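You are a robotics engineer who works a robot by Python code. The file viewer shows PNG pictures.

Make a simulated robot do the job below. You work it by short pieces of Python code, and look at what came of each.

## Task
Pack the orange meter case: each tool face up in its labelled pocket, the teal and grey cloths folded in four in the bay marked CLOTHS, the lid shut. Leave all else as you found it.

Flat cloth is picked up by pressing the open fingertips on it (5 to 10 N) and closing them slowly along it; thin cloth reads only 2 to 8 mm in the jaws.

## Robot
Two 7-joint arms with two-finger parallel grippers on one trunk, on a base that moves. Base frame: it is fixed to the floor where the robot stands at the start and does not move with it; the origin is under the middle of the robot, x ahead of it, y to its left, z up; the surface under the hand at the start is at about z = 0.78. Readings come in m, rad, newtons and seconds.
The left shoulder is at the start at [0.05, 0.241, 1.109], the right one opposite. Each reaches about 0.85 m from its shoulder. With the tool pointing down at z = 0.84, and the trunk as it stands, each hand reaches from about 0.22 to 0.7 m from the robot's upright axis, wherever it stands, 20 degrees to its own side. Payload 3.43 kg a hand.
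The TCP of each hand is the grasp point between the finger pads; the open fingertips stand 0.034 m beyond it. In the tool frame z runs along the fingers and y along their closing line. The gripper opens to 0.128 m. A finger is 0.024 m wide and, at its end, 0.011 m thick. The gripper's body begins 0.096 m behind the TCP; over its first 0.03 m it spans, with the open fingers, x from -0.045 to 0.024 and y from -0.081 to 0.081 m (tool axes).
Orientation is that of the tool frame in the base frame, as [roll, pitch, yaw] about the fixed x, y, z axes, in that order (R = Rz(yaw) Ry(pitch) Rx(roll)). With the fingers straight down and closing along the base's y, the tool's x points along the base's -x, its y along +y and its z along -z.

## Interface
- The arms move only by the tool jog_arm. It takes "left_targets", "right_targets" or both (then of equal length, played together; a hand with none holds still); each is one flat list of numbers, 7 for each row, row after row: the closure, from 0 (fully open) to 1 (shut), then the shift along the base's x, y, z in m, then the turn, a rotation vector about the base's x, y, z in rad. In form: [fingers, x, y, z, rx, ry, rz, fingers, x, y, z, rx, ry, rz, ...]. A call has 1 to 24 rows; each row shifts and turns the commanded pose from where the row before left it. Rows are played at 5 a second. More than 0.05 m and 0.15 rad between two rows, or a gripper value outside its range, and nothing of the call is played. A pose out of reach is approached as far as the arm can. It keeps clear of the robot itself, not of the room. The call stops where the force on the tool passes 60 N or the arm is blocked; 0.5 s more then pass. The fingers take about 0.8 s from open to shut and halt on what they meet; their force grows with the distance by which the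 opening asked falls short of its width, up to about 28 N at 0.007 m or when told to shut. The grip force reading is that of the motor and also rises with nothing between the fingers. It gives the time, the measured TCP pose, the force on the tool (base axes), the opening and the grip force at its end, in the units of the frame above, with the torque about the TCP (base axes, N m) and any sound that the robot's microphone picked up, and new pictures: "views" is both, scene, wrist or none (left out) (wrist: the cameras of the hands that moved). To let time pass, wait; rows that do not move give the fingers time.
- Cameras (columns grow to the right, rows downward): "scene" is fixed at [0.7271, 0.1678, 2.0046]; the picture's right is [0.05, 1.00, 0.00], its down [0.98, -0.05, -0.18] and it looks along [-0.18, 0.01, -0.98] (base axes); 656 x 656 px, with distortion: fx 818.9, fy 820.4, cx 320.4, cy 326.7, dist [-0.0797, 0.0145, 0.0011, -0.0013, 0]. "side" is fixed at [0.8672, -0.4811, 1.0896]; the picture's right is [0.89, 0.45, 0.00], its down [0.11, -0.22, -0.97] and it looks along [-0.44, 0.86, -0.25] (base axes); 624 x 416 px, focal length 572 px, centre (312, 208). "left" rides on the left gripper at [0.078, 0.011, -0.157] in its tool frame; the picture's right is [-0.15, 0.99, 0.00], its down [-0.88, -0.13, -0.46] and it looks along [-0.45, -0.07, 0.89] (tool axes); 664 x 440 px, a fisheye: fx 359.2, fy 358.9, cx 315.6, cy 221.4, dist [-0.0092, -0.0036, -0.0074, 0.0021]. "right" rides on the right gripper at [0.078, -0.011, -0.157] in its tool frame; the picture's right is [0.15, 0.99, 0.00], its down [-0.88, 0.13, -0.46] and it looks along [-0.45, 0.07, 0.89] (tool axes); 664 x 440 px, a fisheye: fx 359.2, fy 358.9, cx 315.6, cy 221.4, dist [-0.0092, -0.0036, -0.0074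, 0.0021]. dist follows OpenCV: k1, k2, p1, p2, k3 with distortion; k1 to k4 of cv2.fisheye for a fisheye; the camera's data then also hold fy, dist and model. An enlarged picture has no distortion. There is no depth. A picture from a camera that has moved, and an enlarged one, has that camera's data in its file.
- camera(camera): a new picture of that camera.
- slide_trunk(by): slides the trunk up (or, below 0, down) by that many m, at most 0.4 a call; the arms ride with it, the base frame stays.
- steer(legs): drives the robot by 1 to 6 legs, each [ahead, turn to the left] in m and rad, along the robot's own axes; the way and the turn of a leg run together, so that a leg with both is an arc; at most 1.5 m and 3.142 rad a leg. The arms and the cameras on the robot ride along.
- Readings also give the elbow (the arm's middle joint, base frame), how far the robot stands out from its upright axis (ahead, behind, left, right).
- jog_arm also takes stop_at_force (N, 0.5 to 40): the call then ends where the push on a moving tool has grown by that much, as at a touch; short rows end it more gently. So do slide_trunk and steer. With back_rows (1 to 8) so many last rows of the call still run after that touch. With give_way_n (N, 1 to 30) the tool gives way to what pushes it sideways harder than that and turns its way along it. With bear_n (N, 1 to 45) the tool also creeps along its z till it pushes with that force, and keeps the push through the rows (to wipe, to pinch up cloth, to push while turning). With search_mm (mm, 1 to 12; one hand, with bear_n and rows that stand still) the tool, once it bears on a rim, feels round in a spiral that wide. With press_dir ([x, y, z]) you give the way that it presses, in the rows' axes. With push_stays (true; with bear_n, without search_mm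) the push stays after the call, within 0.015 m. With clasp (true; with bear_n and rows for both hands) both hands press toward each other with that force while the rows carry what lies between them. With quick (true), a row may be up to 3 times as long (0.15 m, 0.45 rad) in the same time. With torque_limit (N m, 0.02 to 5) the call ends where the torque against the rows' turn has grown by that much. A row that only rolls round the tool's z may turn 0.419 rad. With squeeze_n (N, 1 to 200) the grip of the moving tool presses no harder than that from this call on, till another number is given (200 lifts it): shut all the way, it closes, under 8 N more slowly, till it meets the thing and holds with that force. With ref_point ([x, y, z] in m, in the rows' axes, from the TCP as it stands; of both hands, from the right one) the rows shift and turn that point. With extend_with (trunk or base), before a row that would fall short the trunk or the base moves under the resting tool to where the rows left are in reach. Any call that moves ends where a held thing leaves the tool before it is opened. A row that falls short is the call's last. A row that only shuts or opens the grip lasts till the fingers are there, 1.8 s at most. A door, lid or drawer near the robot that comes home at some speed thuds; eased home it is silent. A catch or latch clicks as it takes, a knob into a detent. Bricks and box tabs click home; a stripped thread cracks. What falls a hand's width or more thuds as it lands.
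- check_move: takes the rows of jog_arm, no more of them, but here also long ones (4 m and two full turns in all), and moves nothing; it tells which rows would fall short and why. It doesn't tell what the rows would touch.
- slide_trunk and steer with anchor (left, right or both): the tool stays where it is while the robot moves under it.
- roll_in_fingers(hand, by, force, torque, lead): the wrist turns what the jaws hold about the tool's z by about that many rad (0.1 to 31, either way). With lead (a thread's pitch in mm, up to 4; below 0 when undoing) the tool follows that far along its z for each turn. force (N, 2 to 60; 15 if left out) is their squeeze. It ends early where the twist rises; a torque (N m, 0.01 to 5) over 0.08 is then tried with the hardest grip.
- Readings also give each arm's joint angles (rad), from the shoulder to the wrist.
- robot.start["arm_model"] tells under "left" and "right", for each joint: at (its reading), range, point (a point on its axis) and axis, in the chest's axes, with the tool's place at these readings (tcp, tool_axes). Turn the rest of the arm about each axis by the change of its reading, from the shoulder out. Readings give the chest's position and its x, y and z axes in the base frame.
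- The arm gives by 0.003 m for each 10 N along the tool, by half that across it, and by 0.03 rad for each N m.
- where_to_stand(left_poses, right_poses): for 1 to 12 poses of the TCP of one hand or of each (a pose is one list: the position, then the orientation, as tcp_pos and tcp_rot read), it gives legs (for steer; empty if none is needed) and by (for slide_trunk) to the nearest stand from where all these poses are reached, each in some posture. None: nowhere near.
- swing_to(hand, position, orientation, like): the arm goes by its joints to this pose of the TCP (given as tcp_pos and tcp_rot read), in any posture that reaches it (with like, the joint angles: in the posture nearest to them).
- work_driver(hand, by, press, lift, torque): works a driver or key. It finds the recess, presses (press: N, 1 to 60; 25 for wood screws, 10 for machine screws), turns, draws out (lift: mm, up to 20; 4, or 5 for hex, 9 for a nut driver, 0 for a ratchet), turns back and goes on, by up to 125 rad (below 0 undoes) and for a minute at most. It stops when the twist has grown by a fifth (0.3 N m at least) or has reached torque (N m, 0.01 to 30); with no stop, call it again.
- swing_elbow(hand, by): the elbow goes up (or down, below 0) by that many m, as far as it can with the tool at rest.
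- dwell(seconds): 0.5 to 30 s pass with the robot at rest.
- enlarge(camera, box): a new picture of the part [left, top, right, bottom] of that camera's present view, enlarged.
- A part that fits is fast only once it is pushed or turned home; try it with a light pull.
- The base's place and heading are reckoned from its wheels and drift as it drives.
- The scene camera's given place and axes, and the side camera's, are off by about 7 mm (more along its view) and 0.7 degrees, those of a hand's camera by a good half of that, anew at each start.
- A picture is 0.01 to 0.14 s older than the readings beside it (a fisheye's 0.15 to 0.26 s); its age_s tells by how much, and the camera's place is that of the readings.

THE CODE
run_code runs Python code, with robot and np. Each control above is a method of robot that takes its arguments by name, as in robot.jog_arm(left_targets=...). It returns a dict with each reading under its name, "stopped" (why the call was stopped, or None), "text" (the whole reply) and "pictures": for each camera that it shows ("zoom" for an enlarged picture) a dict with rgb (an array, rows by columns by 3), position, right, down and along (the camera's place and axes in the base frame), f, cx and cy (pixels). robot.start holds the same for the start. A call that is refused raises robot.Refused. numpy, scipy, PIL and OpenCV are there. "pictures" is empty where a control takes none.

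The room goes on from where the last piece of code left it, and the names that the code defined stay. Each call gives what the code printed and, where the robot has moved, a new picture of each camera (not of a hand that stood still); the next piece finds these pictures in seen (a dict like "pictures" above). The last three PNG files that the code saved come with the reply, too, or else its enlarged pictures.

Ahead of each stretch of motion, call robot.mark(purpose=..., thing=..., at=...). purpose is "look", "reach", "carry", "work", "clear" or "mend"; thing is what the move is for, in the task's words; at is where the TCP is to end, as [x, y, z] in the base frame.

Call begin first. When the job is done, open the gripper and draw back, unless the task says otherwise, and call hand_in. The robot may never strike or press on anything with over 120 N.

Request:
begin()

```text
The code runs in /workdir/runs/start0.
time_s: 0.0
left_tcp_pos: [0.3465, 0.357, 1.0145]
left_tcp_rot: [-3.142, 0.0, -3.142]
left_force: [0.0, 0.0, 0.0]
left_moment: [0.0, 0.0, 0.0]
left_width: 0.128
left_grip_force: 0.0
left_joint angles: [-0.19, 2.0, 0.454, 2.061, -1.089, 1.573, -2.512]
left_elbow: [0.094, 0.519, 1.24]
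right_tcp_pos: [0.3725, -0.0136, 0.9216]
right_tcp_rot: [3.142, 0.0, -3.142]
right_force: [0.0, 0.0, 0.0]
right_moment: [0.0, 0.0, 0.0]
right_width: 0.128
right_grip_force: 0.1
right_joint angles: [1.464, 0.265, -1.306, 1.857, -1.604, 1.826, -1.567]
right_elbow: [0.353, -0.304, 1.083]
trunk travel left (down, up): [-0.281, 0.12]
robot x, y, heading: [0.0007, 0.0001, -0.001]
stands out: [0.42, 0.28, 0.59, 0.36]
chest position: [-0.0, 0.0, 1.1095]
chest axes: [[1.0, 0.0, 0.0], [0.0, 1.0, 0.0], [0.0, 0.0, 1.0]]
at 0 s; pictures: scene, right, left, side
```

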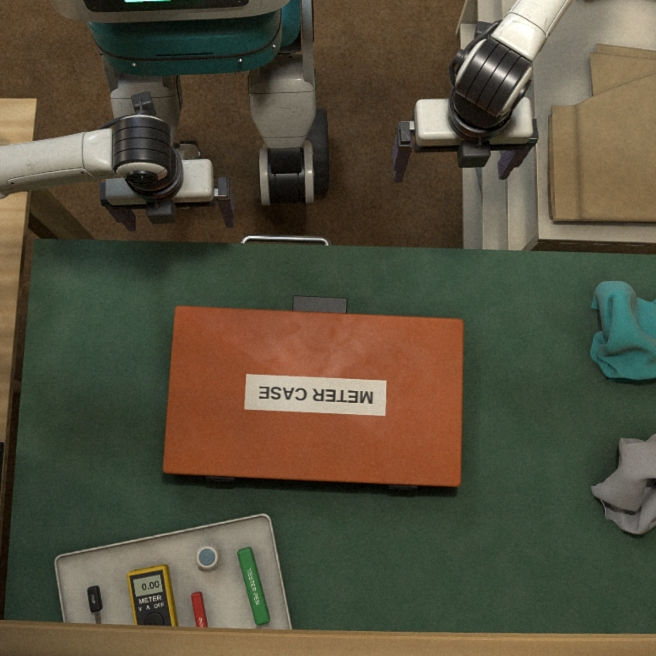

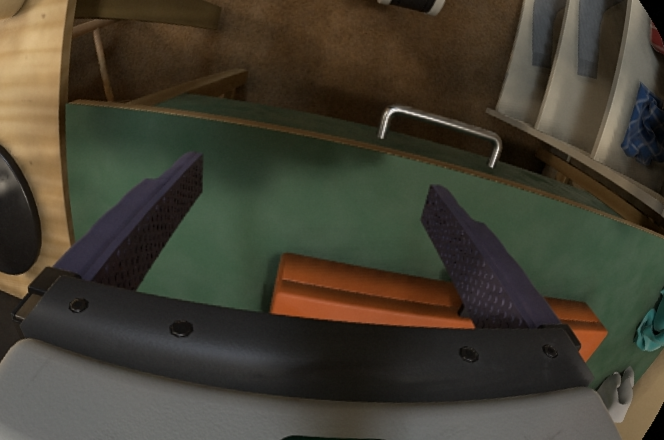

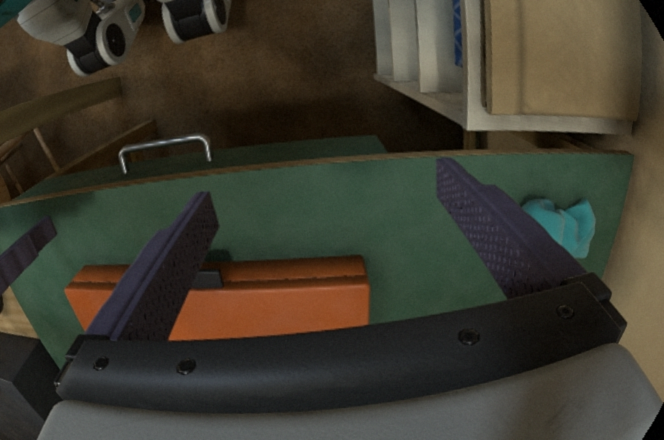

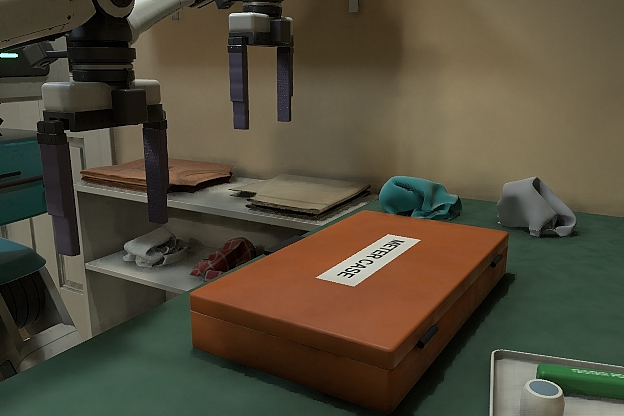

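```python
from PIL import Image
import cv2, json
print(robot.start.keys())
for k,v in robot.start['pictures'].items():
    print(k,{a:(b if a!='rgb' else b.shape) for a,b in v.items()})
print(robot.start['arm_model'])
r=robot.enlarge(camera='scene',box=[40,490,320,656]); Image.fromarray(r['pictures']['zoom']['rgb']).save('z1.png')
print({a:(b if a!='rgb' else b.shape) for a,b in r['pictures']['zoom'].items()})
r=robot.enlarge(camera='scene',box=[150,220,480,510]); Image.fromarray(r['pictures']['zoom']['rgb']).save('z2.png')
r=robot.enlarge(camera='scene',box=[440,250,656,560]); Image.fromarray(r['pictures']['zoom']['rgb']).save('z3.png')
```

```text
dict_keys(['stopped', 'text', 'time_s', 'left_tcp_pos', 'left_tcp_rot', 'left_force', 'left_moment', 'left_width', 'left_grip_force', 'left_joint angles', 'left_elbow', 'right_tcp_pos', 'right_tcp_rot', 'right_force', 'right_moment', 'right_width', 'right_grip_force', 'right_joint angles', 'right_elbow', 'trunk travel left (down, up)', 'robot x, y, heading', 'stands out', 'chest position', 'chest axes', 'pictures', 'arm_model'])
scene {'position': array([0.7271, 0.1678, 2.0046]), 'right': array([0.0496, 0.9988, 0.    ]), 'down': array([ 0.983 , -0.0488, -0.1769]), 'along': array([-0.1767,  0.0088, -0.9842]), 'f': 818.9, 'cx': 320.4, 'cy': 326.7, 'fy': 820.4, 'dist': array([-0.0797,  0.0145,  0.0011, -0.0013,  0.    ]), 'model': 'radial', 'age_s': 0.061, 'rgb': (656, 656, 3)}
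right {'position': array([ 0.2943, -0.0237,  1.0788]), 'right': array([-0.1461,  0.9892, -0.0012]), 'down': array([0.8802, 0.1305, 0.4564]), 'along': array([ 0.4517,  0.0657, -0.8898]), 'f': 359.2, 'cx': 315.6, 'cy': 221.4, 'fy': 358.9, 'dist': array([-0.0092, -0.0036, -0.0074,  0.0021]), 'model': 'fisheye', 'age_s': 0.244, 'rgb': (440, 664, 3)}
left {'position': array([0.2683, 0.3677, 1.1724]), 'right': array([ 1.453e-01,  9.894e-01, -1.000e-04]), 'down': array([ 0.8801, -0.1293,  0.4569]), 'along': array([ 0.4521, -0.0664, -0.8895]), 'f': 359.2, 'cx': 315.6, 'cy': 221.4, 'fy': 358.9, 'dist': array([-0.0092, -0.0036, -0.0074,  0.0021]), 'model': 'fisheye', 'age_s': 0.181, 'rgb': (440, 664, 3)}
side {'position': array([ 0.8672, -0.4811,  1.0896]), 'right': array([0.8907, 0.4546, 0.    ]), 'down': array([ 0.1135, -0.2224, -0.9683]), 'along': array([-0.4402,  0.8625, -0.2497]), 'f': 571.5, 'cx': 312.0, 'cy': 208.0, 'age_s': 0.075, 'rgb': (416, 624, 3)}
{'left': {'at': [-0.19042, 1.99945, 0.45361, 2.06158, -1.08856, 1.57307, -2.51066], 'range': [[-1.15192, 2.96706], [-0.40143, 2.56563], [-2.56563, 2.56563], [0.03491, 2.51327], [-2.86234, 2.86234], [-2.00713, 2.00713], [-3.00197, 3.00197]], 'point': [[0.05, 0.1768, 0.0], [0.05, 0.2412, 0.0], [0.0573, 0.3257, 0.038], [0.0935, 0.5195, 0.131], [0.1815, 0.4772, 0.1405], [0.3463, 0.357, 0.1411], [0.3464, 0.357, 0.0861]], 'axis': [[0.0, -1.0, 0.0], [0.9819, 0.0, -0.1893], [-0.0787, -0.9095, -0.4082], [0.2756, 0.3736, -0.8857], [-0.8079, 0.5894, -0.0028], [0.5894, 0.8079, 0.0006], [-0.0007, -0.0002, 1.0]], 'slides': [False, False, False, False, False, False, False], 'tcp': [0.3465, 0.357, -0.0949], 'tool_axes': [[-1.0, -0.0006, -0.0007], [-0.0006, 1.0, 0.0002], [0.0007, 0.0002, -1.0]]}, 'right': {'at': [1.46503, 0.26599, -1.30638,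 1.85668, -1.60431, 1.82649, -1.568], 'range': [[-1.15192, 2.96706], [-0.40143, 2.56563], [-2.56563, 2.56563], [0.03491, 2.51327], [-2.86234, 2.86234], [-2.00713, 2.00713], [-3.00197, 3.00197]], 'point': [[0.05, -0.1767, 0.0], [0.05, -0.2411, 0.0], [0.1392, -0.2656, -0.0095], [0.353, -0.304, -0.0269], [0.3728, -0.2109, -0.0033], [0.3724, -0.0135, 0.0482], [0.3724, -0.0135, -0.0068]], 'axis': [[0.0, -1.0, 0.0], [-0.1056, 0.0, -0.9944], [0.9595, -0.2628, -0.1019], [0.0336, -0.2522, 0.9671], [-0.0021, 0.9676, 0.2524], [-1.0, -0.002, -0.0004], [0.0004, -0.0004, -1.0]], 'slides': [False, False, False, False, False, False, False], 'tcp': [0.3725, -0.0136, -0.1878], 'tool_axes': [[-1.0, 0.0007, -0.0004], [0.0007, 1.0, -0.0004], [0.0004, -0.0004, -1.0]]}}
{'position': array([0.7271, 0.1678, 2.0046]), 'right': array([0.0496, 0.9988, 0.    ]), 'down': array([ 0.983 , -0.0488, -0.1769]), 'along': array([-0.1767,  0.0088, -0.9842]), 'f': 1881.2, 'cx': 656.5, 'cy': -145.2, 'age_s': 0.061, 'rgb': (656, 656, 3)}
at 0 s; pictures: z1.png, z2.png, z3.png
```

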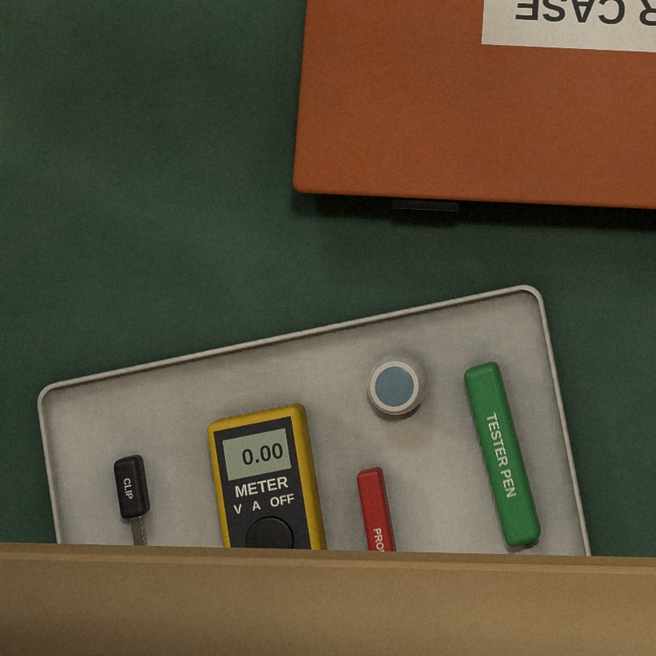

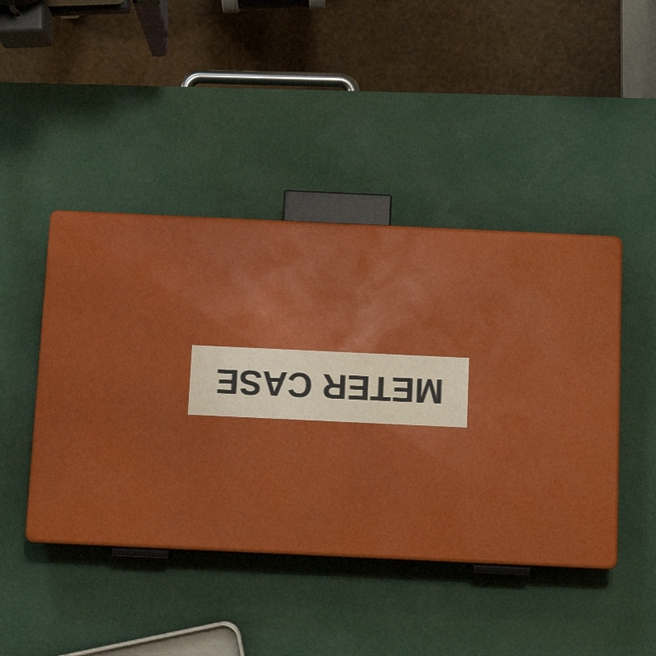

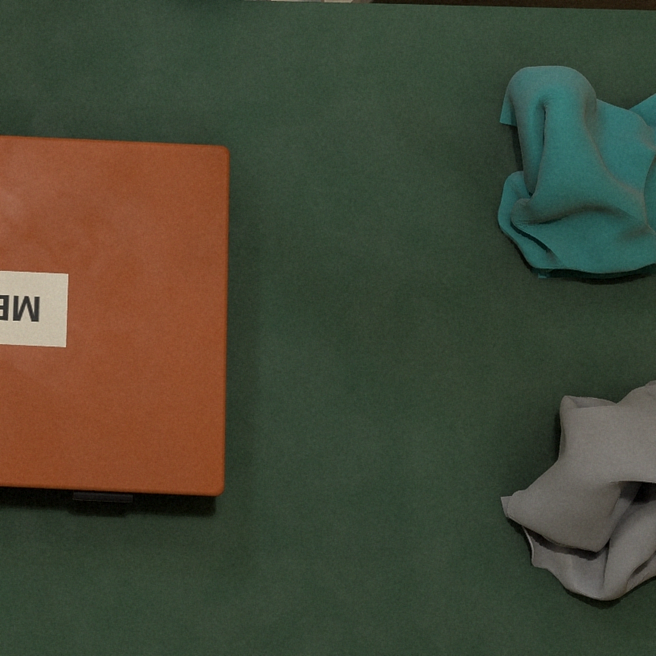

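```python
np.set_printoptions(precision=4,suppress=True)
from scipy.spatial.transform import Rotation as Rot
def ray(p,u,v):
    fx=p['f']; fy=p.get('fy',fx)
    K=np.array([[fx,0,p['cx']],[0,fy,p['cy']],[0,0,1.]])
    pt=np.array([[[u,v]]],float)
    m=p.get('model')
    if m=='fisheye':
        xd=(u-p['cx'])/fx; yd=(v-p['cy'])/fy; td=np.hypot(xd,yd); k=p['dist']; t=td
        for _ in range(20):
            t2=t*t; g=t*(1+k[0]*t2+k[1]*t2**2+k[2]*t2**3+k[3]*t2**4)-td
            t-=g/(1+3*k[0]*t2+5*k[1]*t2**2+7*k[2]*t2**3+9*k[3]*t2**4)
        s=np.sin(t)/max(td,1e-9); c=np.array([xd*s,yd*s,np.cos(t)])
    elif m=='radial':
        q=cv2.undistortPoints(pt,K,np.array(p['dist']))[0,0]; c=np.array([q[0],q[1],1])
    else:
        c=np.array([(u-p['cx'])/fx,(v-p['cy'])/fy,1])
    d=c[0]*np.array(p['right'])+c[1]*np.array(p['down'])+c[2]*np.array(p['along'])
    return np.array(p['position'],float),d/np.linalg.norm(d)
def onz(p,u,v,z):
    o,d=ray(p,u,v); return o+d*(z-o[2])/d[2]
def proj(p,P):
    q=np.array(P,float)-p['position']; c=np.array([q@p['right'],q@p['down'],q@p['along']])
    fx=p['f']; fy=p.get('fy',fx); m=p.get('model')
    if m=='fisheye':
        r=np.hypot(c[0],c[1]); t=np.arctan2(r,c[2]); k=p['dist']; t2=t*t
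        td=t*(1+k[0]*t2+k[1]*t2**2+k[2]*t2**3+k[3]*t2**4); x,y=c[0]/max(r,1e-9)*td,c[1]/max(r,1e-9)*td
    else:
        x,y=c[0]/c[2],c[1]/c[2]
        if m=='radial':
            k1,k2,p1,p2,k3=p['dist']; r2=x*x+y*y; f=1+k1*r2+k2*r2*r2+k3*r2**3
            x,y=x*f+2*p1*x*y+p2*(r2+2*x*x), y*f+p1*(r2+2*y*y)+2*p2*x*y
    return np.array([x*fx+p['cx'],y*fy+p['cy']])
def tri(*obs):
    A=np.zeros((3,3));b=np.zeros(3);rs=[]
    for p,u,v in obs:
        o,d=ray(p,u,v); M=np.eye(3)-np.outer(d,d); A+=M; b+=M@o; rs.append((o,M))
    X=np.linalg.solve(A,b)
    return X,[round(float(np.linalg.norm(M@(X-o))),4) for o,M in rs]
def zoom(cam,box,name=None):
    r=robot.enlarge(camera=cam,box=box); p=r['pictures']['zoom']
    if name: Image.fromarray(p['rgb']).save(name)
    return p
S0=robot.start['pictures']
sc,sd=S0['scene'],S0['side']
# lid corners
for a,b in [((175,307),(191,293)),((163,472),(394,353)),((461,486),(509,233)),((464,320),(364,210))]:
    print(tri((sc,*a),(sd,*b)))
print('base bottom',[onz(sd,*a,0.78) for a in [(192,348),(392,412),(506,272)]])
print('table',[onz(sc,*a,0.78) for a in [(34,239),(655,253),(5,620),(655,634)]])
z1=zoom('side',[170,170,520,416],'z1.png'); z2=zoom('side',[360,150,600,260],'z2.png'); z3=zoom('side',[470,330,624,416],'z3.png')
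```

```text
(array([ 0.4835, -0.0279,  0.8462]), [0.0044, 0.0044])
(array([ 0.7202, -0.0504,  0.8441]), [0.0065, 0.0065])
(array([0.757 , 0.3638, 0.8449]), [0.0029, 0.0029])
(array([0.5211, 0.3862, 0.8466]), [0.0015, 0.0015])
base bottom [array([ 0.4861, -0.028 ,  0.78  ]), array([ 0.7242, -0.0408,  0.78  ]), array([0.759 , 0.3764, 0.78  ])]
table [array([ 0.3458, -0.2618,  0.78  ]), array([0.4159, 0.7091, 0.78  ]), array([ 0.9163, -0.3006,  0.78  ]), array([0.9846, 0.6437, 0.78  ])]
at 0 s; pictures: z1.png, z2.png, z3.png
```

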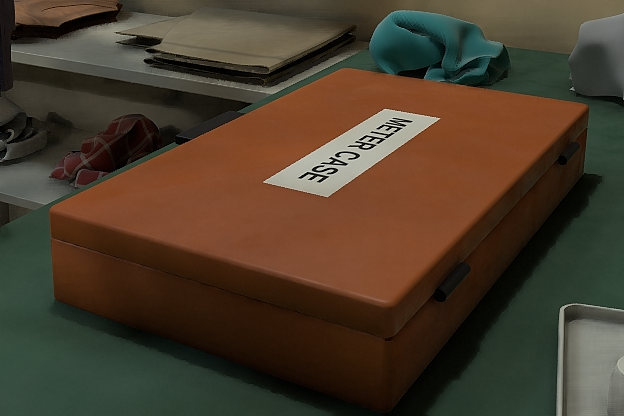

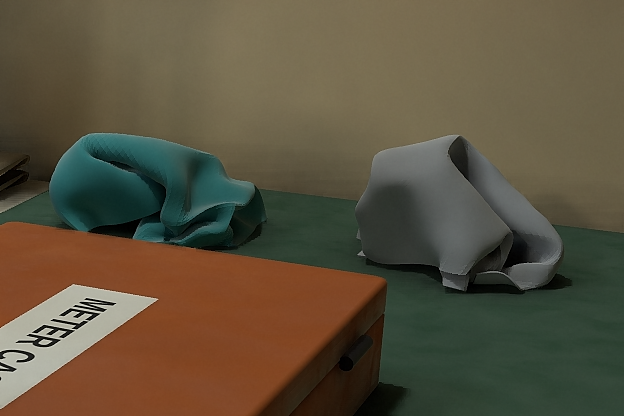

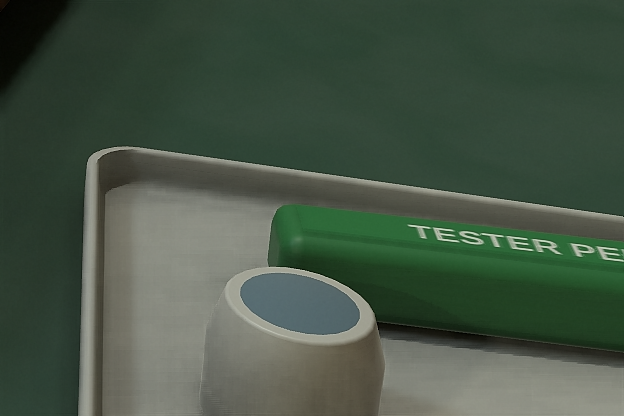

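```python
z1=zoom('scene',[60,0,360,300],'z1.png'); z2=zoom('side',[0,0,400,416],'z2.png')
def undist(p,f=300,size=(1100,900)):
    K=np.array([[p['f'],0,p['cx']],[0,p['fy'],p['cy']],[0,0,1.]])
    Kn=np.array([[f,0,size[0]/2],[0,f,size[1]/2],[0,0,1.]])
    m1,m2=cv2.fisheye.initUndistortRectifyMap(K,np.array(p['dist']),np.eye(3),Kn,size,cv2.CV_32FC1)
    return cv2.remap(p['rgb'],m1,m2,cv2.INTER_CUBIC)
def topview(p,z,xr,yr,res=0.001):
    # rows: x (down = +x), columns: y (right = +y), like the scene camera
    xs=np.arange(xr[0],xr[1],res); ys=np.arange(yr[0],yr[1],res)
    X,Y=np.meshgrid(xs,ys,indexing='ij')
    Q=np.stack([X,Y,np.full_like(X,z)],-1)-p['position']
    c0,c1,c2=Q@p['right'],Q@p['down'],Q@p['along']
    fx=p['f']; fy=p.get('fy',fx); m=p.get('model')
    if m=='fisheye':
        r=np.hypot(c0,c1); t=np.arctan2(r,c2); k=p['dist']; t2=t*t
        td=t*(1+k[0]*t2+k[1]*t2**2+k[2]*t2**3+k[3]*t2**4); x,y=c0/np.maximum(r,1e-9)*td,c1/np.maximum(r,1e-9)*td
        x=np.where(t>1.35,1e3,x)
    else:
        x,y=c0/c2,c1/c2; x=np.where(c2<=0,1e3,x)
        if m=='radial':
            k1,k2,p1,p2,k3=p['dist']; r2=x*x+y*y; f=1+k1*r2+k2*r2*r2+k3*r2**3
            x,y=x*f+2*p1*x*y+p2*(r2+2*x*x), y*f+p1*(r2+2*y*y)+2*p2*x*y
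    return cv2.remap(p['rgb'],(x*fx+p['cx']).astype(np.float32),(y*fy+p['cy']).astype(np.float32),cv2.INTER_CUBIC)
def grid(img,xr,yr,res,step=0.05,gain=1.0):
    img=np.clip(img.astype(float)*gain,0,255).astype(np.uint8).copy(); ov=img.copy()
    for x in np.arange(np.ceil(xr[0]/step-1e-6)*step,xr[1],step):
        v=int(round((x-xr[0])/res)); cv2.line(ov,(0,v),(img.shape[1],v),(255,255,255),1)
    for y in np.arange(np.ceil(yr[0]/step-1e-6)*step,yr[1],step):
        u=int(round((y-yr[0])/res)); cv2.line(ov,(u,0),(u,img.shape[0]),(255,255,255),1)
    img=cv2.addWeighted(img,0.8,ov,0.2,0)
    for x in np.arange(np.ceil(xr[0]/step-1e-6)*step,xr[1],step):
        v=int(round((x-xr[0])/res)); cv2.putText(img,'%.2f'%x,(2,v-2),cv2.FONT_HERSHEY_SIMPLEX,0.4,(255,255,0),1)
    for y in np.arange(np.ceil(yr[0]/step-1e-6)*step,yr[1],step):
        u=int(round((y-yr[0])/res)); cv2.putText(img,'%.2f'%y,(u+2,11),cv2.FONT_HERSHEY_SIMPLEX,0.4,(255,255,0),1)
    return img
def tv(p,z,xr,yr,res,name,step=0.05,gain=1.0):
    im=grid(topview(p,z,xr,yr,res),xr,yr,res,step,gain); Image.fromarray(im).save(name); return im
tv(S0['left'],0.78,(0.1,1.0),(-0.3,1.1),0.0014,'z3.png',0.1,1.3)
print(onz(S0['left'],632,152,0.78),onz(S0['left'],600,290,0.78), onz(sd,623,216,0.78), onz(sd,470,198,0.78))
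print(onz(S0['right'],68,101,0.78),onz(S0['right'],660,237,0.78))
print(tri((sc,246,238),(S0['left'],122,148),(S0['right'],388,108)),tri((sc,326,241),(S0['left'],206,137),(S0['right'],498,137)))
```

```text
[0.4194 0.8399 0.78  ] [0.6873 0.8426 0.78  ] [0.9214 0.8205 0.78  ] [0.6066 0.8385 0.78  ]
[ 0.3506 -0.2601  0.78  ] [0.3966 0.5091 0.78  ]
(array([0.3411, 0.0629, 0.7005]), [0.003, 0.0029, 0.0023]) (array([0.3505, 0.1991, 0.6999]), [0.0033, 0.0065, 0.0054])
at 0 s; pictures: z1.png, z2.png, z3.png
```

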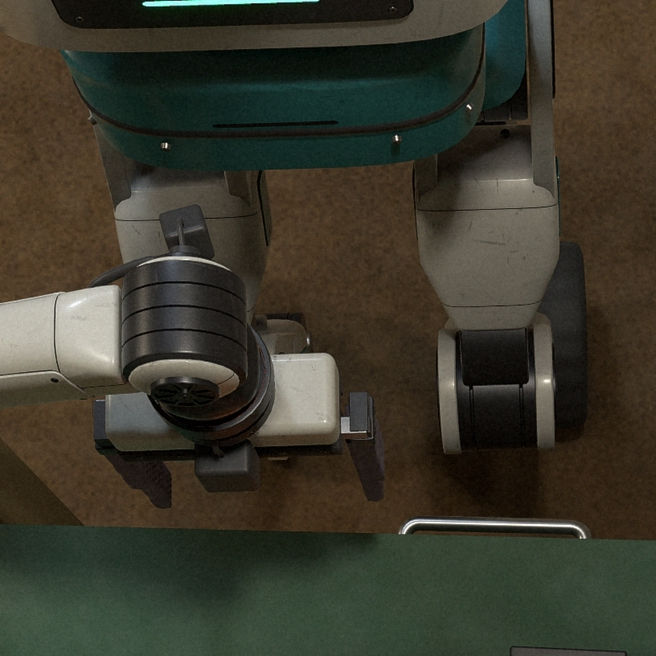

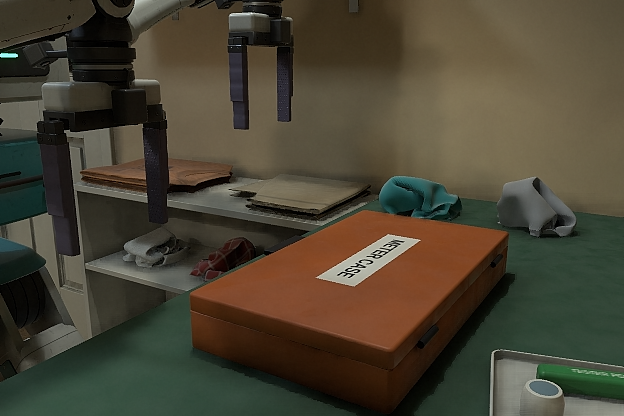

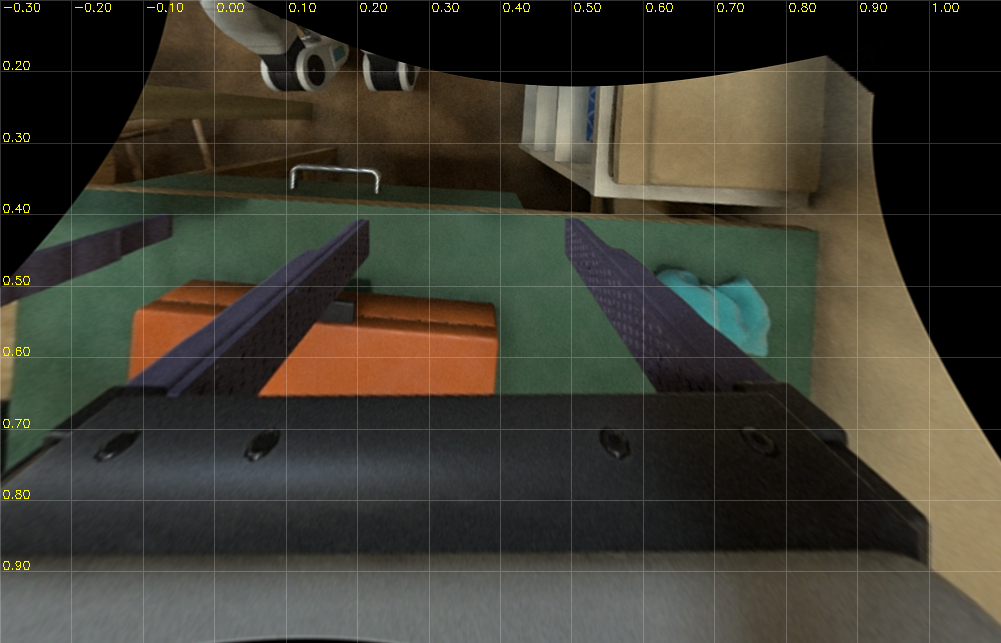

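```python
za=zoom('side',[0,100,160,416],'z1.png')
zb=zoom('side',[250,215,340,275],'z2.png')
zc=zoom('left',[0,0,300,200],'z3.png')
def ony(p,u,v,y):
    o,d=ray(p,u,v); return o+d*(y-o[1])/d[1]
def onx(p,u,v,x):
    o,d=ray(p,u,v); return o+d*(x-o[0])/d[0]
print('brackets',ony(sd,353,12,0.84),ony(sd,176,18,0.84))
for y in (0,0.1): print('torso',y,ony(sd,43,140,y),ony(sd,43,210,y),ony(sd,45,262,y),ony(sd,72,325,y))
for z in (0.8,0.9,1.0): print(z,onz(sc,190,75,z),onz(sc,190,20,z))
print('knee',tri((sc,287,203),(S0['left'],195,40)))
for nm,uv in dict(pen_a=(245,548),pen_b=(262,624),jar=(207,557),probe=(197,593),meter_a=(128,570),meter_b=(168,564),clip=(95,598)).items():
    print(nm,onz(sc,*uv,0.805))
```

```text
brackets [0.3025 0.84   1.2016] [-0.2332  0.84    1.2048]
torso 0 [0.245  0.     0.9937] [ 0.2292 -0.      0.9016] [ 0.2205 -0.      0.8287] [0.2593 0.     0.7454]
torso 0.1 [0.1157 0.1    0.9738] [0.0965 0.1    0.8626] [0.0861 0.1    0.7744] [0.133  0.1    0.6738]
0.8 [ 0.0928 -0.0092  0.8   ] [-0.005  -0.0078  0.8   ]
0.9 [0.1455 0.0055 0.9   ] [0.0558 0.0068 0.9   ]
1.0 [0.1981 0.0202 1.    ] [0.1165 0.0213 1.    ]
knee (array([0.1931, 0.1288, 0.4375]), [0.002, 0.002])
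pen_a [0.8262 0.0553 0.805 ]
pen_b [0.9322 0.0754 0.805 ]
jar [0.8363 0.0006 0.805 ]
probe [ 0.8855 -0.0151  0.805 ]
meter_a [ 0.8495 -0.1129  0.805 ]
meter_b [ 0.8436 -0.0554  0.805 ]
clip [ 0.8865 -0.1609  0.805 ]
at 0 s; pictures: z1.png, z2.png, z3.png
```

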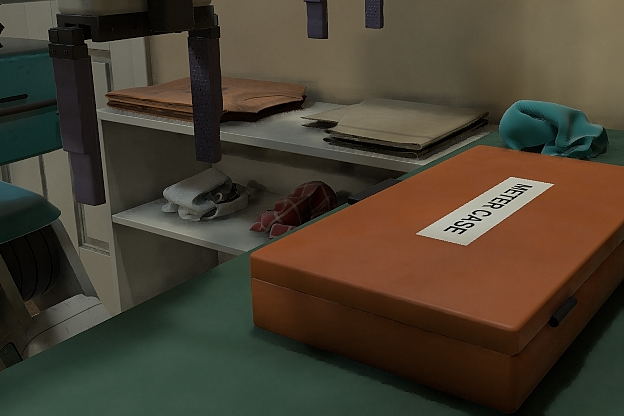

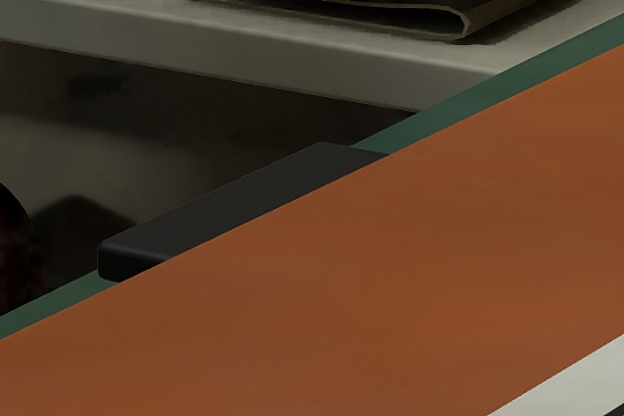

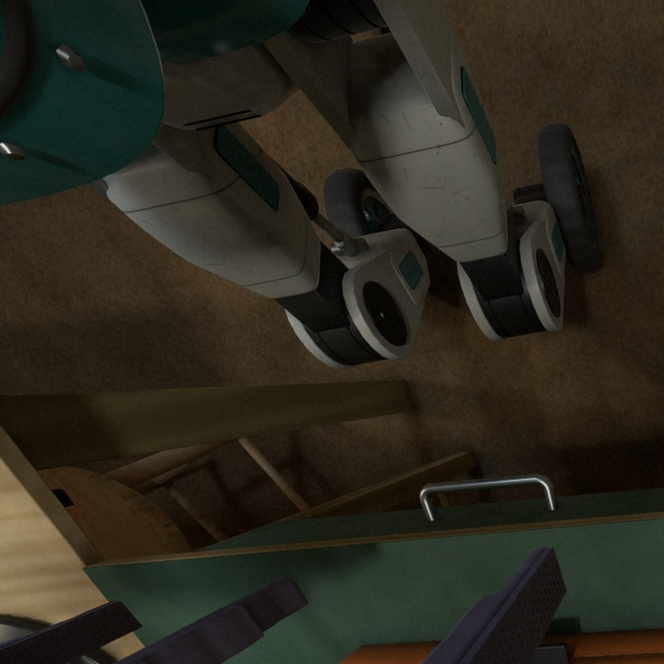

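```python
zs=zoom('scene',[60,0,360,300]); zl=zoom('left',[0,0,300,200])
print('thigh seam',tri((zs,416,207),(zl,355,162)),tri((zs,557,203),(zl,487,130)))
print('thigh low',tri((zs,452,318),(zl,432,258)),tri((zs,540,316),(zl,505,248)))
print('screws',tri((zs,397,142),(zl,10,151)),tri((zs,470,107),(zl,70,58)))
zt=zoom('scene',[275,275,365,335],'z1.png')
zh=zoom('side',[380,240,520,370],'z2.png')
zl2=zoom('left',[150,230,260,310],'z3.png')
import inspect
print([m for m in dir(robot) if not m.startswith('_')])
```

```text
thigh seam (array([0.039 , 0.073 , 0.6122]), [0.005, 0.005]) (array([0.0135, 0.1943, 0.5563]), [0.005, 0.005])
thigh low (array([0.1147, 0.0966, 0.563 ]), [0.0006, 0.0006]) (array([0.1098, 0.1747, 0.5401]), [0.0036, 0.0036])
screws (array([0.1384, 0.0817, 0.9153]), [0.0011, 0.0011]) (array([0.1164, 0.1316, 0.9158]), [0.0017, 0.0017])
['Refused', 'start']
at 0 s; pictures: z1.png, z2.png, z3.png
```

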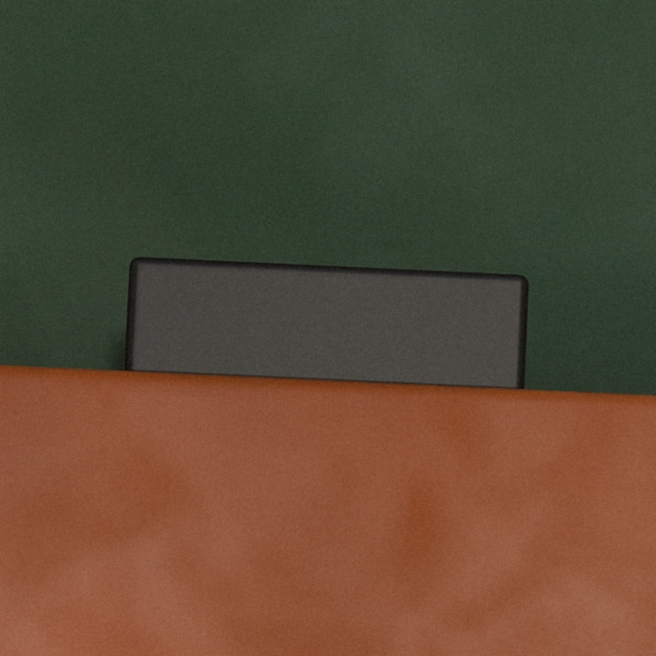

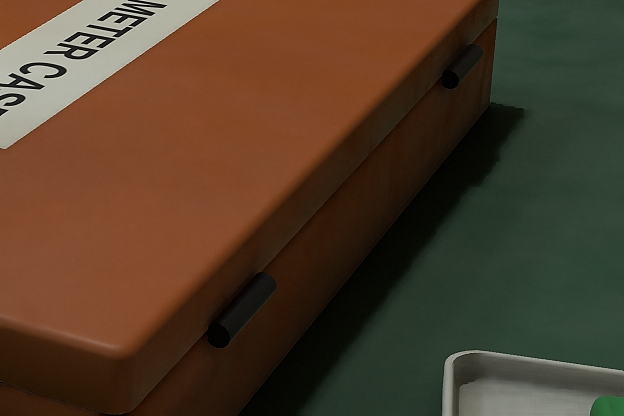

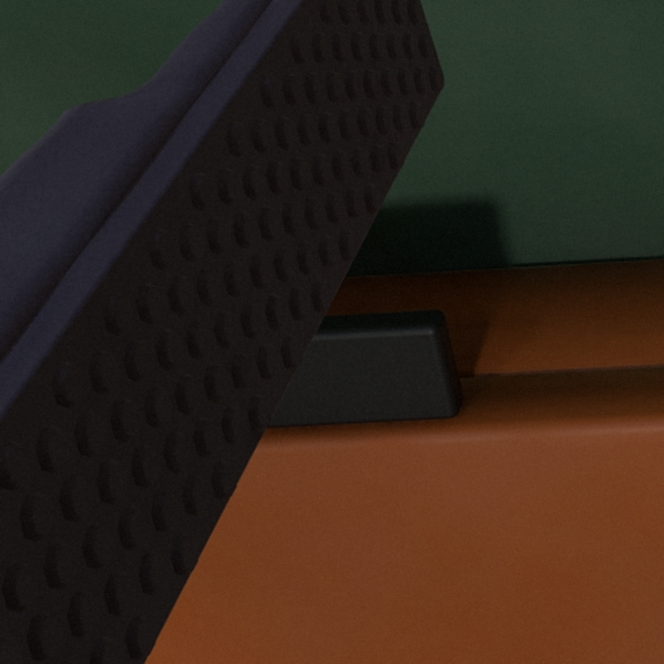

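```python
def Rm(rpy): return Rot.from_euler('xyz',rpy).as_matrix()
ST=dict(robot.start)
def tips(st,h):
    R=Rm(st[h+'_tcp_rot']); p=np.array(st[h+'_tcp_pos']); w=st[h+'_width']/2
    return [p+R@np.array([sx*0.012,sy*(w+t),0.034]) for sy in(-1,1) for t in (0,0.011) for sx in(-1,1)]
def marks(p,pts,col=(255,0,0),gain=1.5):
    im=np.clip(p['rgb'].astype(float)*gain,0,255).astype(np.uint8).copy()
    for P in pts:
        u,v=proj(p,P); cv2.circle(im,(int(round(u)),int(round(v))),2,col,-1)
    return im
ta=tips(ST,'right'); tb=tips(ST,'left')
A=zoom('scene',[95,130,245,280]); B=zoom('scene',[385,80,535,230])
Image.fromarray(np.hstack([marks(A,ta),marks(B,tb)])).save('z1.png')
C=zoom('side',[30,170,180,270]); D=zoom('side',[190,60,340,160])
Image.fromarray(np.hstack([marks(C,ta),marks(D,tb)])).save('z2.png')
E=zoom('left',[150,110,500,260]); F=zoom('right',[150,110,500,260])
Image.fromarray(np.hstack([marks(E,tb,gain=2),marks(F,ta,gain=2)])).save('z3.png')
```

```text
at 0 s; pictures: z1.png, z2.png, z3.png
```

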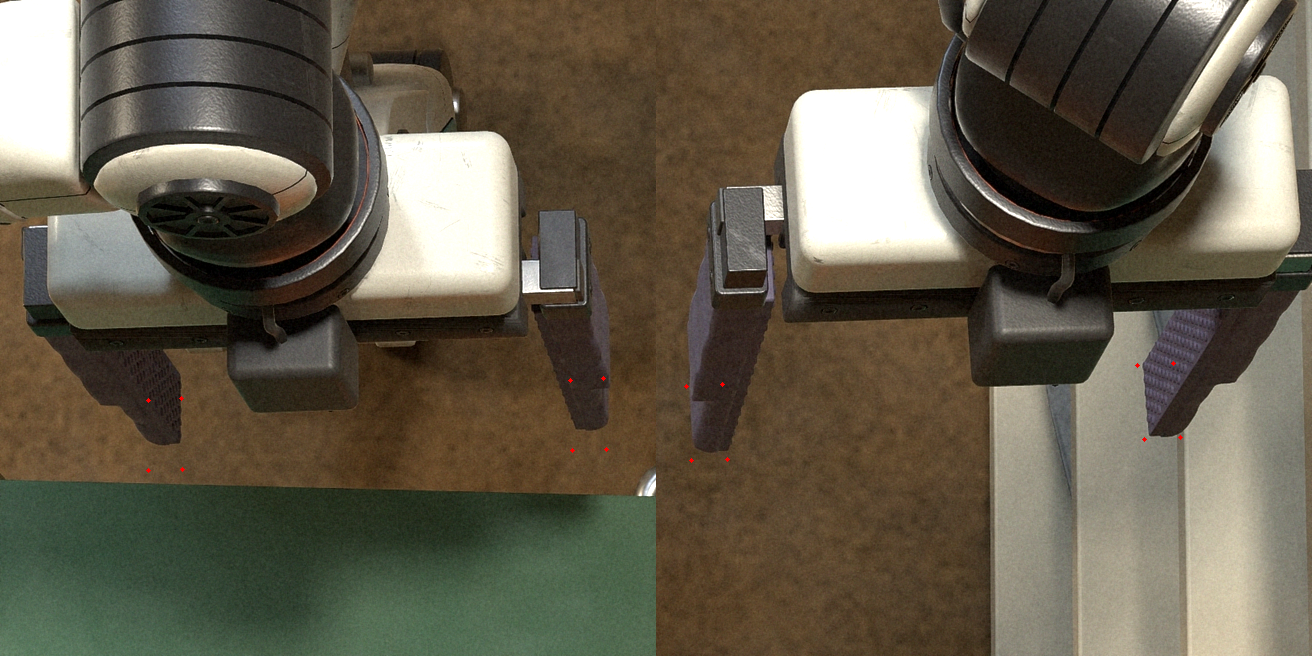

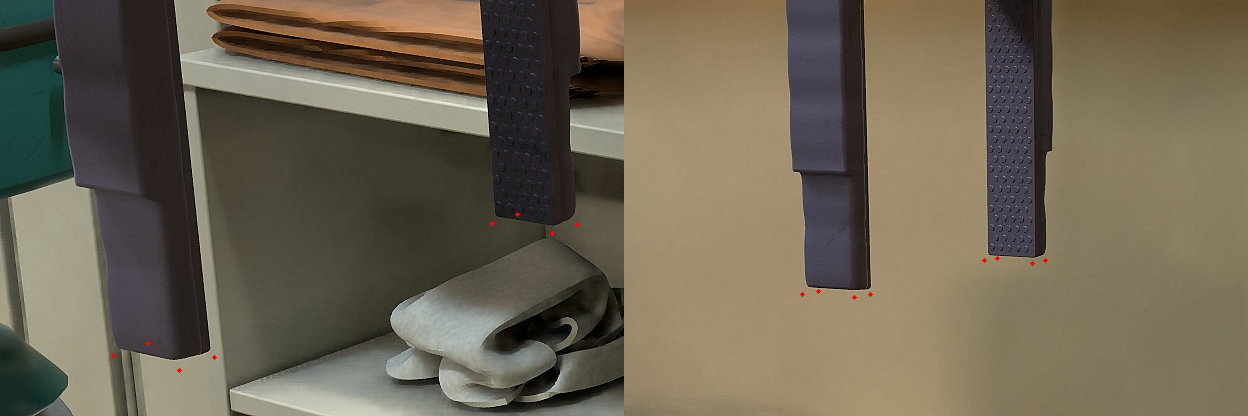

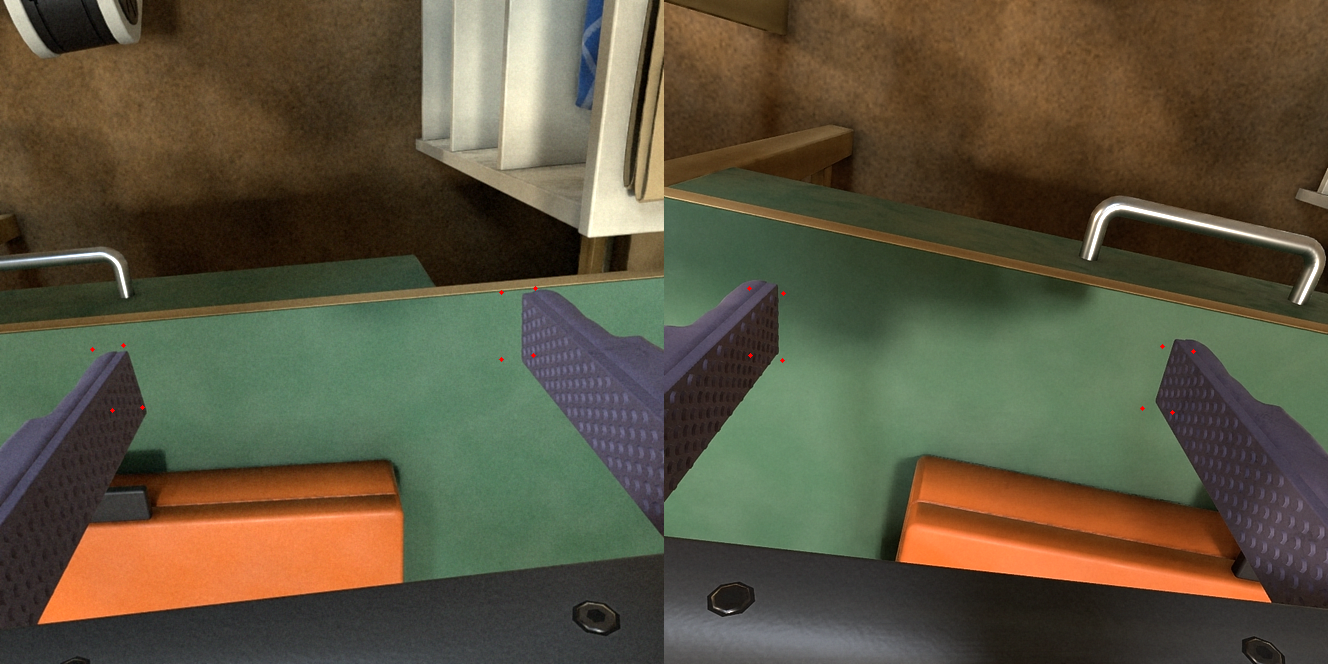

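```python
a=zoom('side',[130,0,430,120]); Image.fromarray(marks(a,[],gain=1.8)).save('z1.png')
b=zoom('scene',[0,560,200,656]); Image.fromarray(marks(b,[],gain=1.3)).save('z2.png')
AM=robot.start['arm_model']
def fk(h,q,full=False):
    m=AM[h]; R=np.eye(3); t=np.zeros(3); pts=[]
    for i in range(7):
        a=np.array(m['axis'][i]); a/=np.linalg.norm(a); p=np.array(m['point'][i])
        pts.append(R@p+t)
        Ri=Rot.from_rotvec(a*(q[i]-m['at'][i])).as_matrix()
        t=t+R@(p-Ri@p); R=R@Ri
    P=R@np.array(m['tcp'])+t; Rt=R@np.array(m['tool_axes']).T
    return (P,Rt,np.array(pts)) if full else (P,Rt)
print(fk('left',ST['left_joint angles']),fk('right',ST['right_joint angles']))
def toolR(yaw=0,tilt=0,side=0):
    # yaw of the hand about z (deg); tilt>0: fingers swing forward (along the hand's heading); side>0: fingers swing to the left
    R0=np.diag([-1.,1,-1])
    return (Rot.from_euler('z',yaw,degrees=True)*Rot.from_euler('y',-tilt,degrees=True)*Rot.from_euler('x',side,degrees=True)).as_matrix()@R0
def rpy(R): return Rot.from_matrix(R).as_euler('xyz').tolist()
print(toolR(0,30)[:,2],toolR(0,0,30)[:,2])
def emu(P,R,base):
    Rb=Rot.from_euler('z',base[2]).as_matrix()
    return Rb.T@(np.array(P)-np.array([base[0],base[1],0])), Rb.T@R
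def chk(h,poses,st=None):
    st=st or ST
    p=np.array(st[h+'_tcp_pos']); R=Rm(st[h+'_tcp_rot']); rows=[]
    for P,Rn in poses:
        rows+=[0.0]+list(np.array(P)-p)+list(Rot.from_matrix(Rn@R.T).as_rotvec()); p=np.array(P); R=Rn
    r=robot.check_move(**{h+'_targets':[float(x) for x in rows]})
    return r
base=(0.186,0.033,0.33)
r=chk('right',[emu((0.875,0.065,0.83),toolR(11,10),base)]); print(r)
r=chk('right',[emu((0.92,-0.008,0.825),toolR(11,15),base)]); print(r['text'])
r=chk('left',[emu((0.47,0.175,0.86),toolR(-5,20),base),emu((0.52,0.17,1.0),toolR(-5,20),base),emu((0.78,0.15,1.1),toolR(-5,20),base)]); print(r['text'])
```

```text
(array([ 0.3468,  0.3571, -0.0945]), array([[-1.    ,  0.0005,  0.002 ],
       [ 0.0005,  1.    ,  0.0009],
       [-0.002 ,  0.0009, -1.    ]])) (array([ 0.372 , -0.0131, -0.188 ]), array([[-1.    ,  0.0004, -0.0008],
       [ 0.0004,  1.    ,  0.0006],
       [ 0.0008,  0.0006, -1.    ]]))
[ 0.5    0.    -0.866] [ 0.     0.5   -0.866]
{'stopped': None, 'text': 'every row is in reach', 'every row is in reach': '', 'pictures': {}}
every row is in reach
left hand would fall short: row 1, 2, 3 (row 1: joint 1, 2 at its end (1 is at the shoulder); short by 0.053 m and 0.087 rad; another posture of the arm reaches the last pose; with extend_with the robot looks for a place from which the rows are in reach)
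at 0 s; pictures: scene, side, z1.png, z2.png
```

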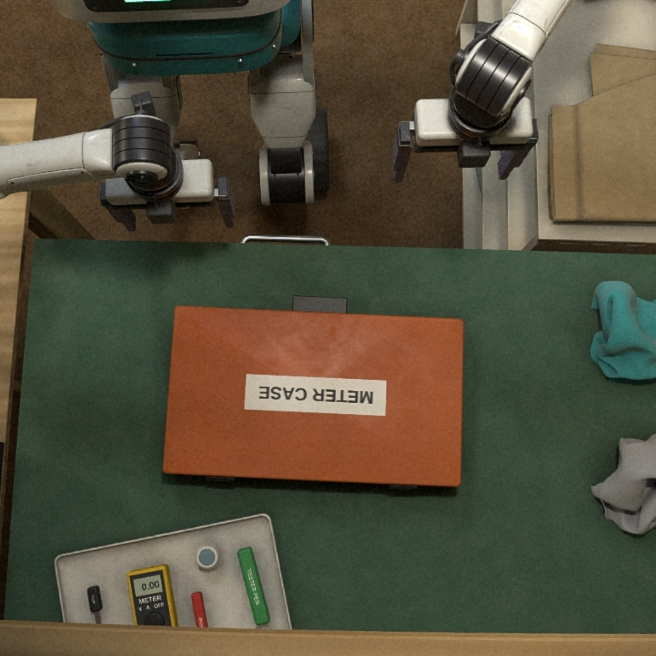

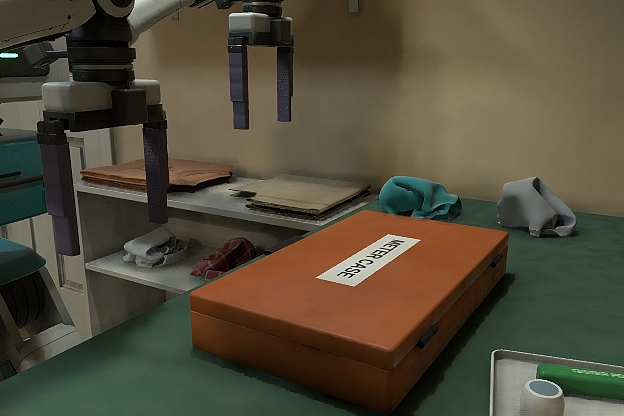

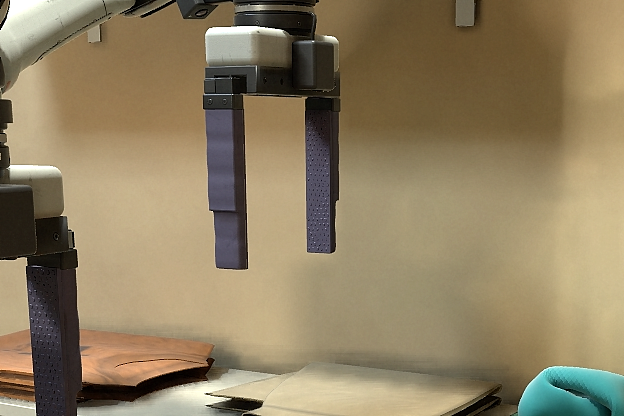

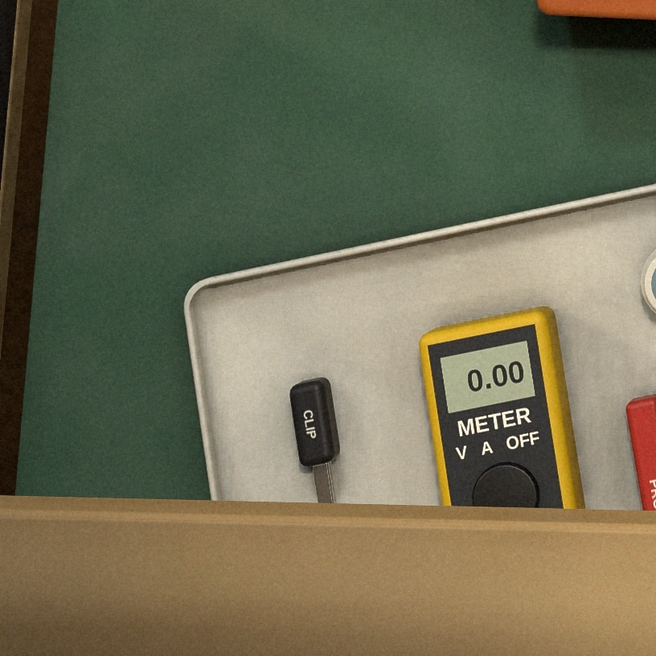

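```python
from scipy.optimize import least_squares
def _rot(a,t):
    K=np.array([[0,-a[2],a[1]],[a[2],0,-a[0]],[-a[1],a[0],0]]); return np.eye(3)+np.sin(t)*K+(1-np.cos(t))*K@K
_AX={h:[np.array(a)/np.linalg.norm(a) for a in AM[h]['axis']] for h in AM}
_PT={h:np.array(AM[h]['point']) for h in AM}
def fk(h,q,full=False):
    m=AM[h]; R=np.eye(3); t=np.zeros(3); pts=[]; axs=[]
    for i in range(7):
        a=_AX[h][i]; p=_PT[h][i]; pts.append(R@p+t); axs.append(R@a)
        Ri=_rot(a,q[i]-m['at'][i]); t=t+R@(p-Ri@p); R=R@Ri
    P=R@np.array(m['tcp'])+t; Rt=R@np.array(m['tool_axes']).T
    return (P,Rt,np.array(pts),np.array(axs)) if full else (P,Rt)
def tochest(P,R,base,cz=1.1095):
    p,r=emu(P,R,base); return p-np.array([0,0,cz]),r
def ik(h,P,R,q0,it=80,qref=None):
    rg=np.array(AM[h]['range']); q=np.array(q0,float)
    for k in range(it):
        p,r,pts,axs=fk(h,q,True)
        e=np.r_[P-p,0.3*Rot.from_matrix(R@r.T).as_rotvec()]
        if np.linalg.norm(e)<2e-4 and (qref is None or k>15): break
        J=np.vstack([np.cross(axs,p-pts).T,0.3*axs.T])
        Ji=J.T@np.linalg.inv(J@J.T+1e-4*np.eye(6)); dq=Ji@e
        if qref is not None and k<15: dq+=(np.eye(7)-Ji@J)@(0.3*(np.array(qref)-q))
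        dq*=min(1,0.4/max(np.abs(dq).max(),1e-9)); q=np.clip(q+dq,rg[:,0],rg[:,1])
    return q,np.linalg.norm(e)
def margin(h,q):
    rg=np.array(AM[h]['range']); return np.minimum(q-rg[:,0],rg[:,1]-q)
def sols(h,P,R,base,cz=1.1095,n=40,show=True):
    p,r=tochest(P,R,base,cz); rg=np.array(AM[h]['range']); out=[]; g=np.random.default_rng(0)
    Rb=Rot.from_euler('z',base[2]).as_matrix()
    for _ in range(n):
        q,e=ik(h,p,r,g.uniform(rg[:,0]*0.8+rg[:,1]*0.2,rg[:,0]*0.2+rg[:,1]*0.8))
        if e<1e-3:
            el=Rb@fk(h,q,True)[2][3]+np.array([base[0],base[1],cz]); out.append((q,el,margin(h,q).min()))
    out.sort(key=lambda o:-o[2])
    if show:
        for q,el,m in out[:show if show>1 else 8]: print(q.round(2),el.round(2),round(m,2))
    return out
for P,t in [((0.47,0.175,0.86),20),((0.52,0.17,1.0),20),((0.78,0.15,1.1),20)]:
    print(P); sols('left',P,toolR(-5,t),base,show=10)
print('pen'); sols('right',(0.875,0.065,0.83),toolR(11,10),base);
```

```text
(0.47, 0.175, 0.86)
[ 1.41  0.46 -1.55  2.41  1.08 -1.63  1.51] [0.38 0.48 1.06] 0.1
[ 2.18  0.23 -2.16  2.41  1.26 -0.9   1.82] [0.38 0.41 1.27] 0.1
[ 1.87  0.39 -1.93  2.41  1.21 -1.23  1.69] [0.39 0.46 1.19] 0.1
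[ 1.26  0.45 -1.43  2.41 -2.11  1.74 -1.7 ] [0.38 0.48 1.02] 0.1
[ 1.09  0.42 -1.3   2.41 -2.19  1.88 -1.79] [0.37 0.46 0.98] 0.1
[ 2.11  0.27 -2.12  2.41 -1.89  0.97 -1.35] [0.38 0.43 1.26] 0.1
[ 1.51  0.46 -1.64  2.41 -2.03  1.54 -1.59] [0.39 0.48 1.09] 0.1
[ 1.05  0.41 -1.26  2.41 -2.21  1.91 -1.82] [0.36 0.46 0.97] 0.1
[ 0.99  0.39 -1.22  2.41  0.89 -1.96  1.29] [0.36 0.45 0.95] 0.05
[ 0.93  0.36 -1.17  2.41 -2.29  2.01 -1.9 ] [0.35 0.44 0.94] 0.0
(0.52, 0.17, 1.0)
[ 2.37  0.38 -1.9   2.16  1.86 -1.08  1.27] [0.32 0.44 1.32] 0.35
[ 2.04  0.43 -1.6   2.16  1.68 -1.39  1.33] [0.36 0.47 1.24] 0.35
[ 2.25  0.41 -1.8   2.16 -1.35  1.19 -1.84] [0.34 0.45 1.29] 0.35
[ 1.71  0.39 -1.28  2.16  1.52 -1.71  1.34] [0.4  0.47 1.16] 0.3
[ 1.61  0.36 -1.19  2.16 -1.67  1.81 -1.81] [0.41 0.46 1.13] 0.2
[ 1.56  0.34 -1.15  2.16 -1.7   1.85 -1.81] [0.41 0.46 1.11] 0.15
[ 1.42  0.27 -1.02  2.16 -1.78  2.01 -1.84] [0.42 0.44 1.07] 0.0
[ 1.42  0.27 -1.02  2.16  1.36 -2.01  1.3 ] [0.42 0.44 1.07] 0.0
[ 1.42  0.27 -1.02  2.16  1.36 -2.01  1.3 ] [0.42 0.44 1.07] 0.0
[ 1.42  0.27 -1.02  2.16  1.36 -2.01  1.3 ] [0.42 0.44 1.07] 0.0
(0.78, 0.15, 1.1)
[ 1.99 -0.23 -1.57  0.57 -1.4   1.54 -2.73] [0.44 0.28 1.23] 0.17
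[ 2.   -0.23 -1.6   0.57  1.76 -1.53  0.41] [0.44 0.28 1.23] 0.17
[ 2.08 -0.24 -1.86  0.57 -1.09  1.45 -2.76] [0.43 0.27 1.25] 0.16
[ 1.9  -0.24 -1.27  0.57  1.41 -1.64  0.41] [0.45 0.28 1.21] 0.16
[ 1.89 -0.24 -1.24  0.57 -1.76  1.65 -2.73] [0.45 0.28 1.21] 0.16
[ 1.85 -0.26 -1.11  0.57  1.25 -1.68  0.4 ] [0.45 0.28 1.2 ] 0.14
[ 1.84 -0.26 -1.08  0.57 -1.93  1.69 -2.75] [0.45 0.28 1.2 ] 0.14
[ 2.14 -0.27 -2.08  0.57  2.29 -1.4   0.34] [0.43 0.27 1.26] 0.13
[ 1.83 -0.27 -1.04  0.57  1.17 -1.7   0.39] [0.45 0.27 1.19] 0.13
[ 1.82 -0.28 -0.99  0.57 -2.02  1.72 -2.76] [0.45 0.27 1.19] 0.12
pen
[ 1.46  0.31 -1.49  0.82  1.35 -1.39  0.66] [ 0.62 -0.15  1.08] 0.61
[ 1.65  0.27 -1.98  0.81  1.79 -1.2   0.66] [ 0.62 -0.14  1.12] 0.58
[ 1.52  0.31 -1.66  0.81 -1.64  1.32 -2.48] [ 0.62 -0.15  1.09] 0.53
[ 1.33  0.28 -1.17  0.82 -2.07  1.51 -2.53] [ 0.61 -0.15  1.05] 0.47
[ 1.29  0.25 -1.04  0.81  0.96 -1.55  0.58] [ 0.61 -0.14  1.03] 0.46
[ 1.29  0.25 -1.03  0.81  0.95 -1.55  0.58] [ 0.61 -0.14  1.03] 0.45
[ 1.24  0.22 -0.89  0.81  0.83 -1.6   0.55] [ 0.61 -0.13  1.02] 0.41
[ 1.72  0.24 -2.19  0.81  1.99 -1.12  0.63] [ 0.62 -0.13  1.14] 0.37
at 0 s; pictures: none, as the robot has not moved
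```

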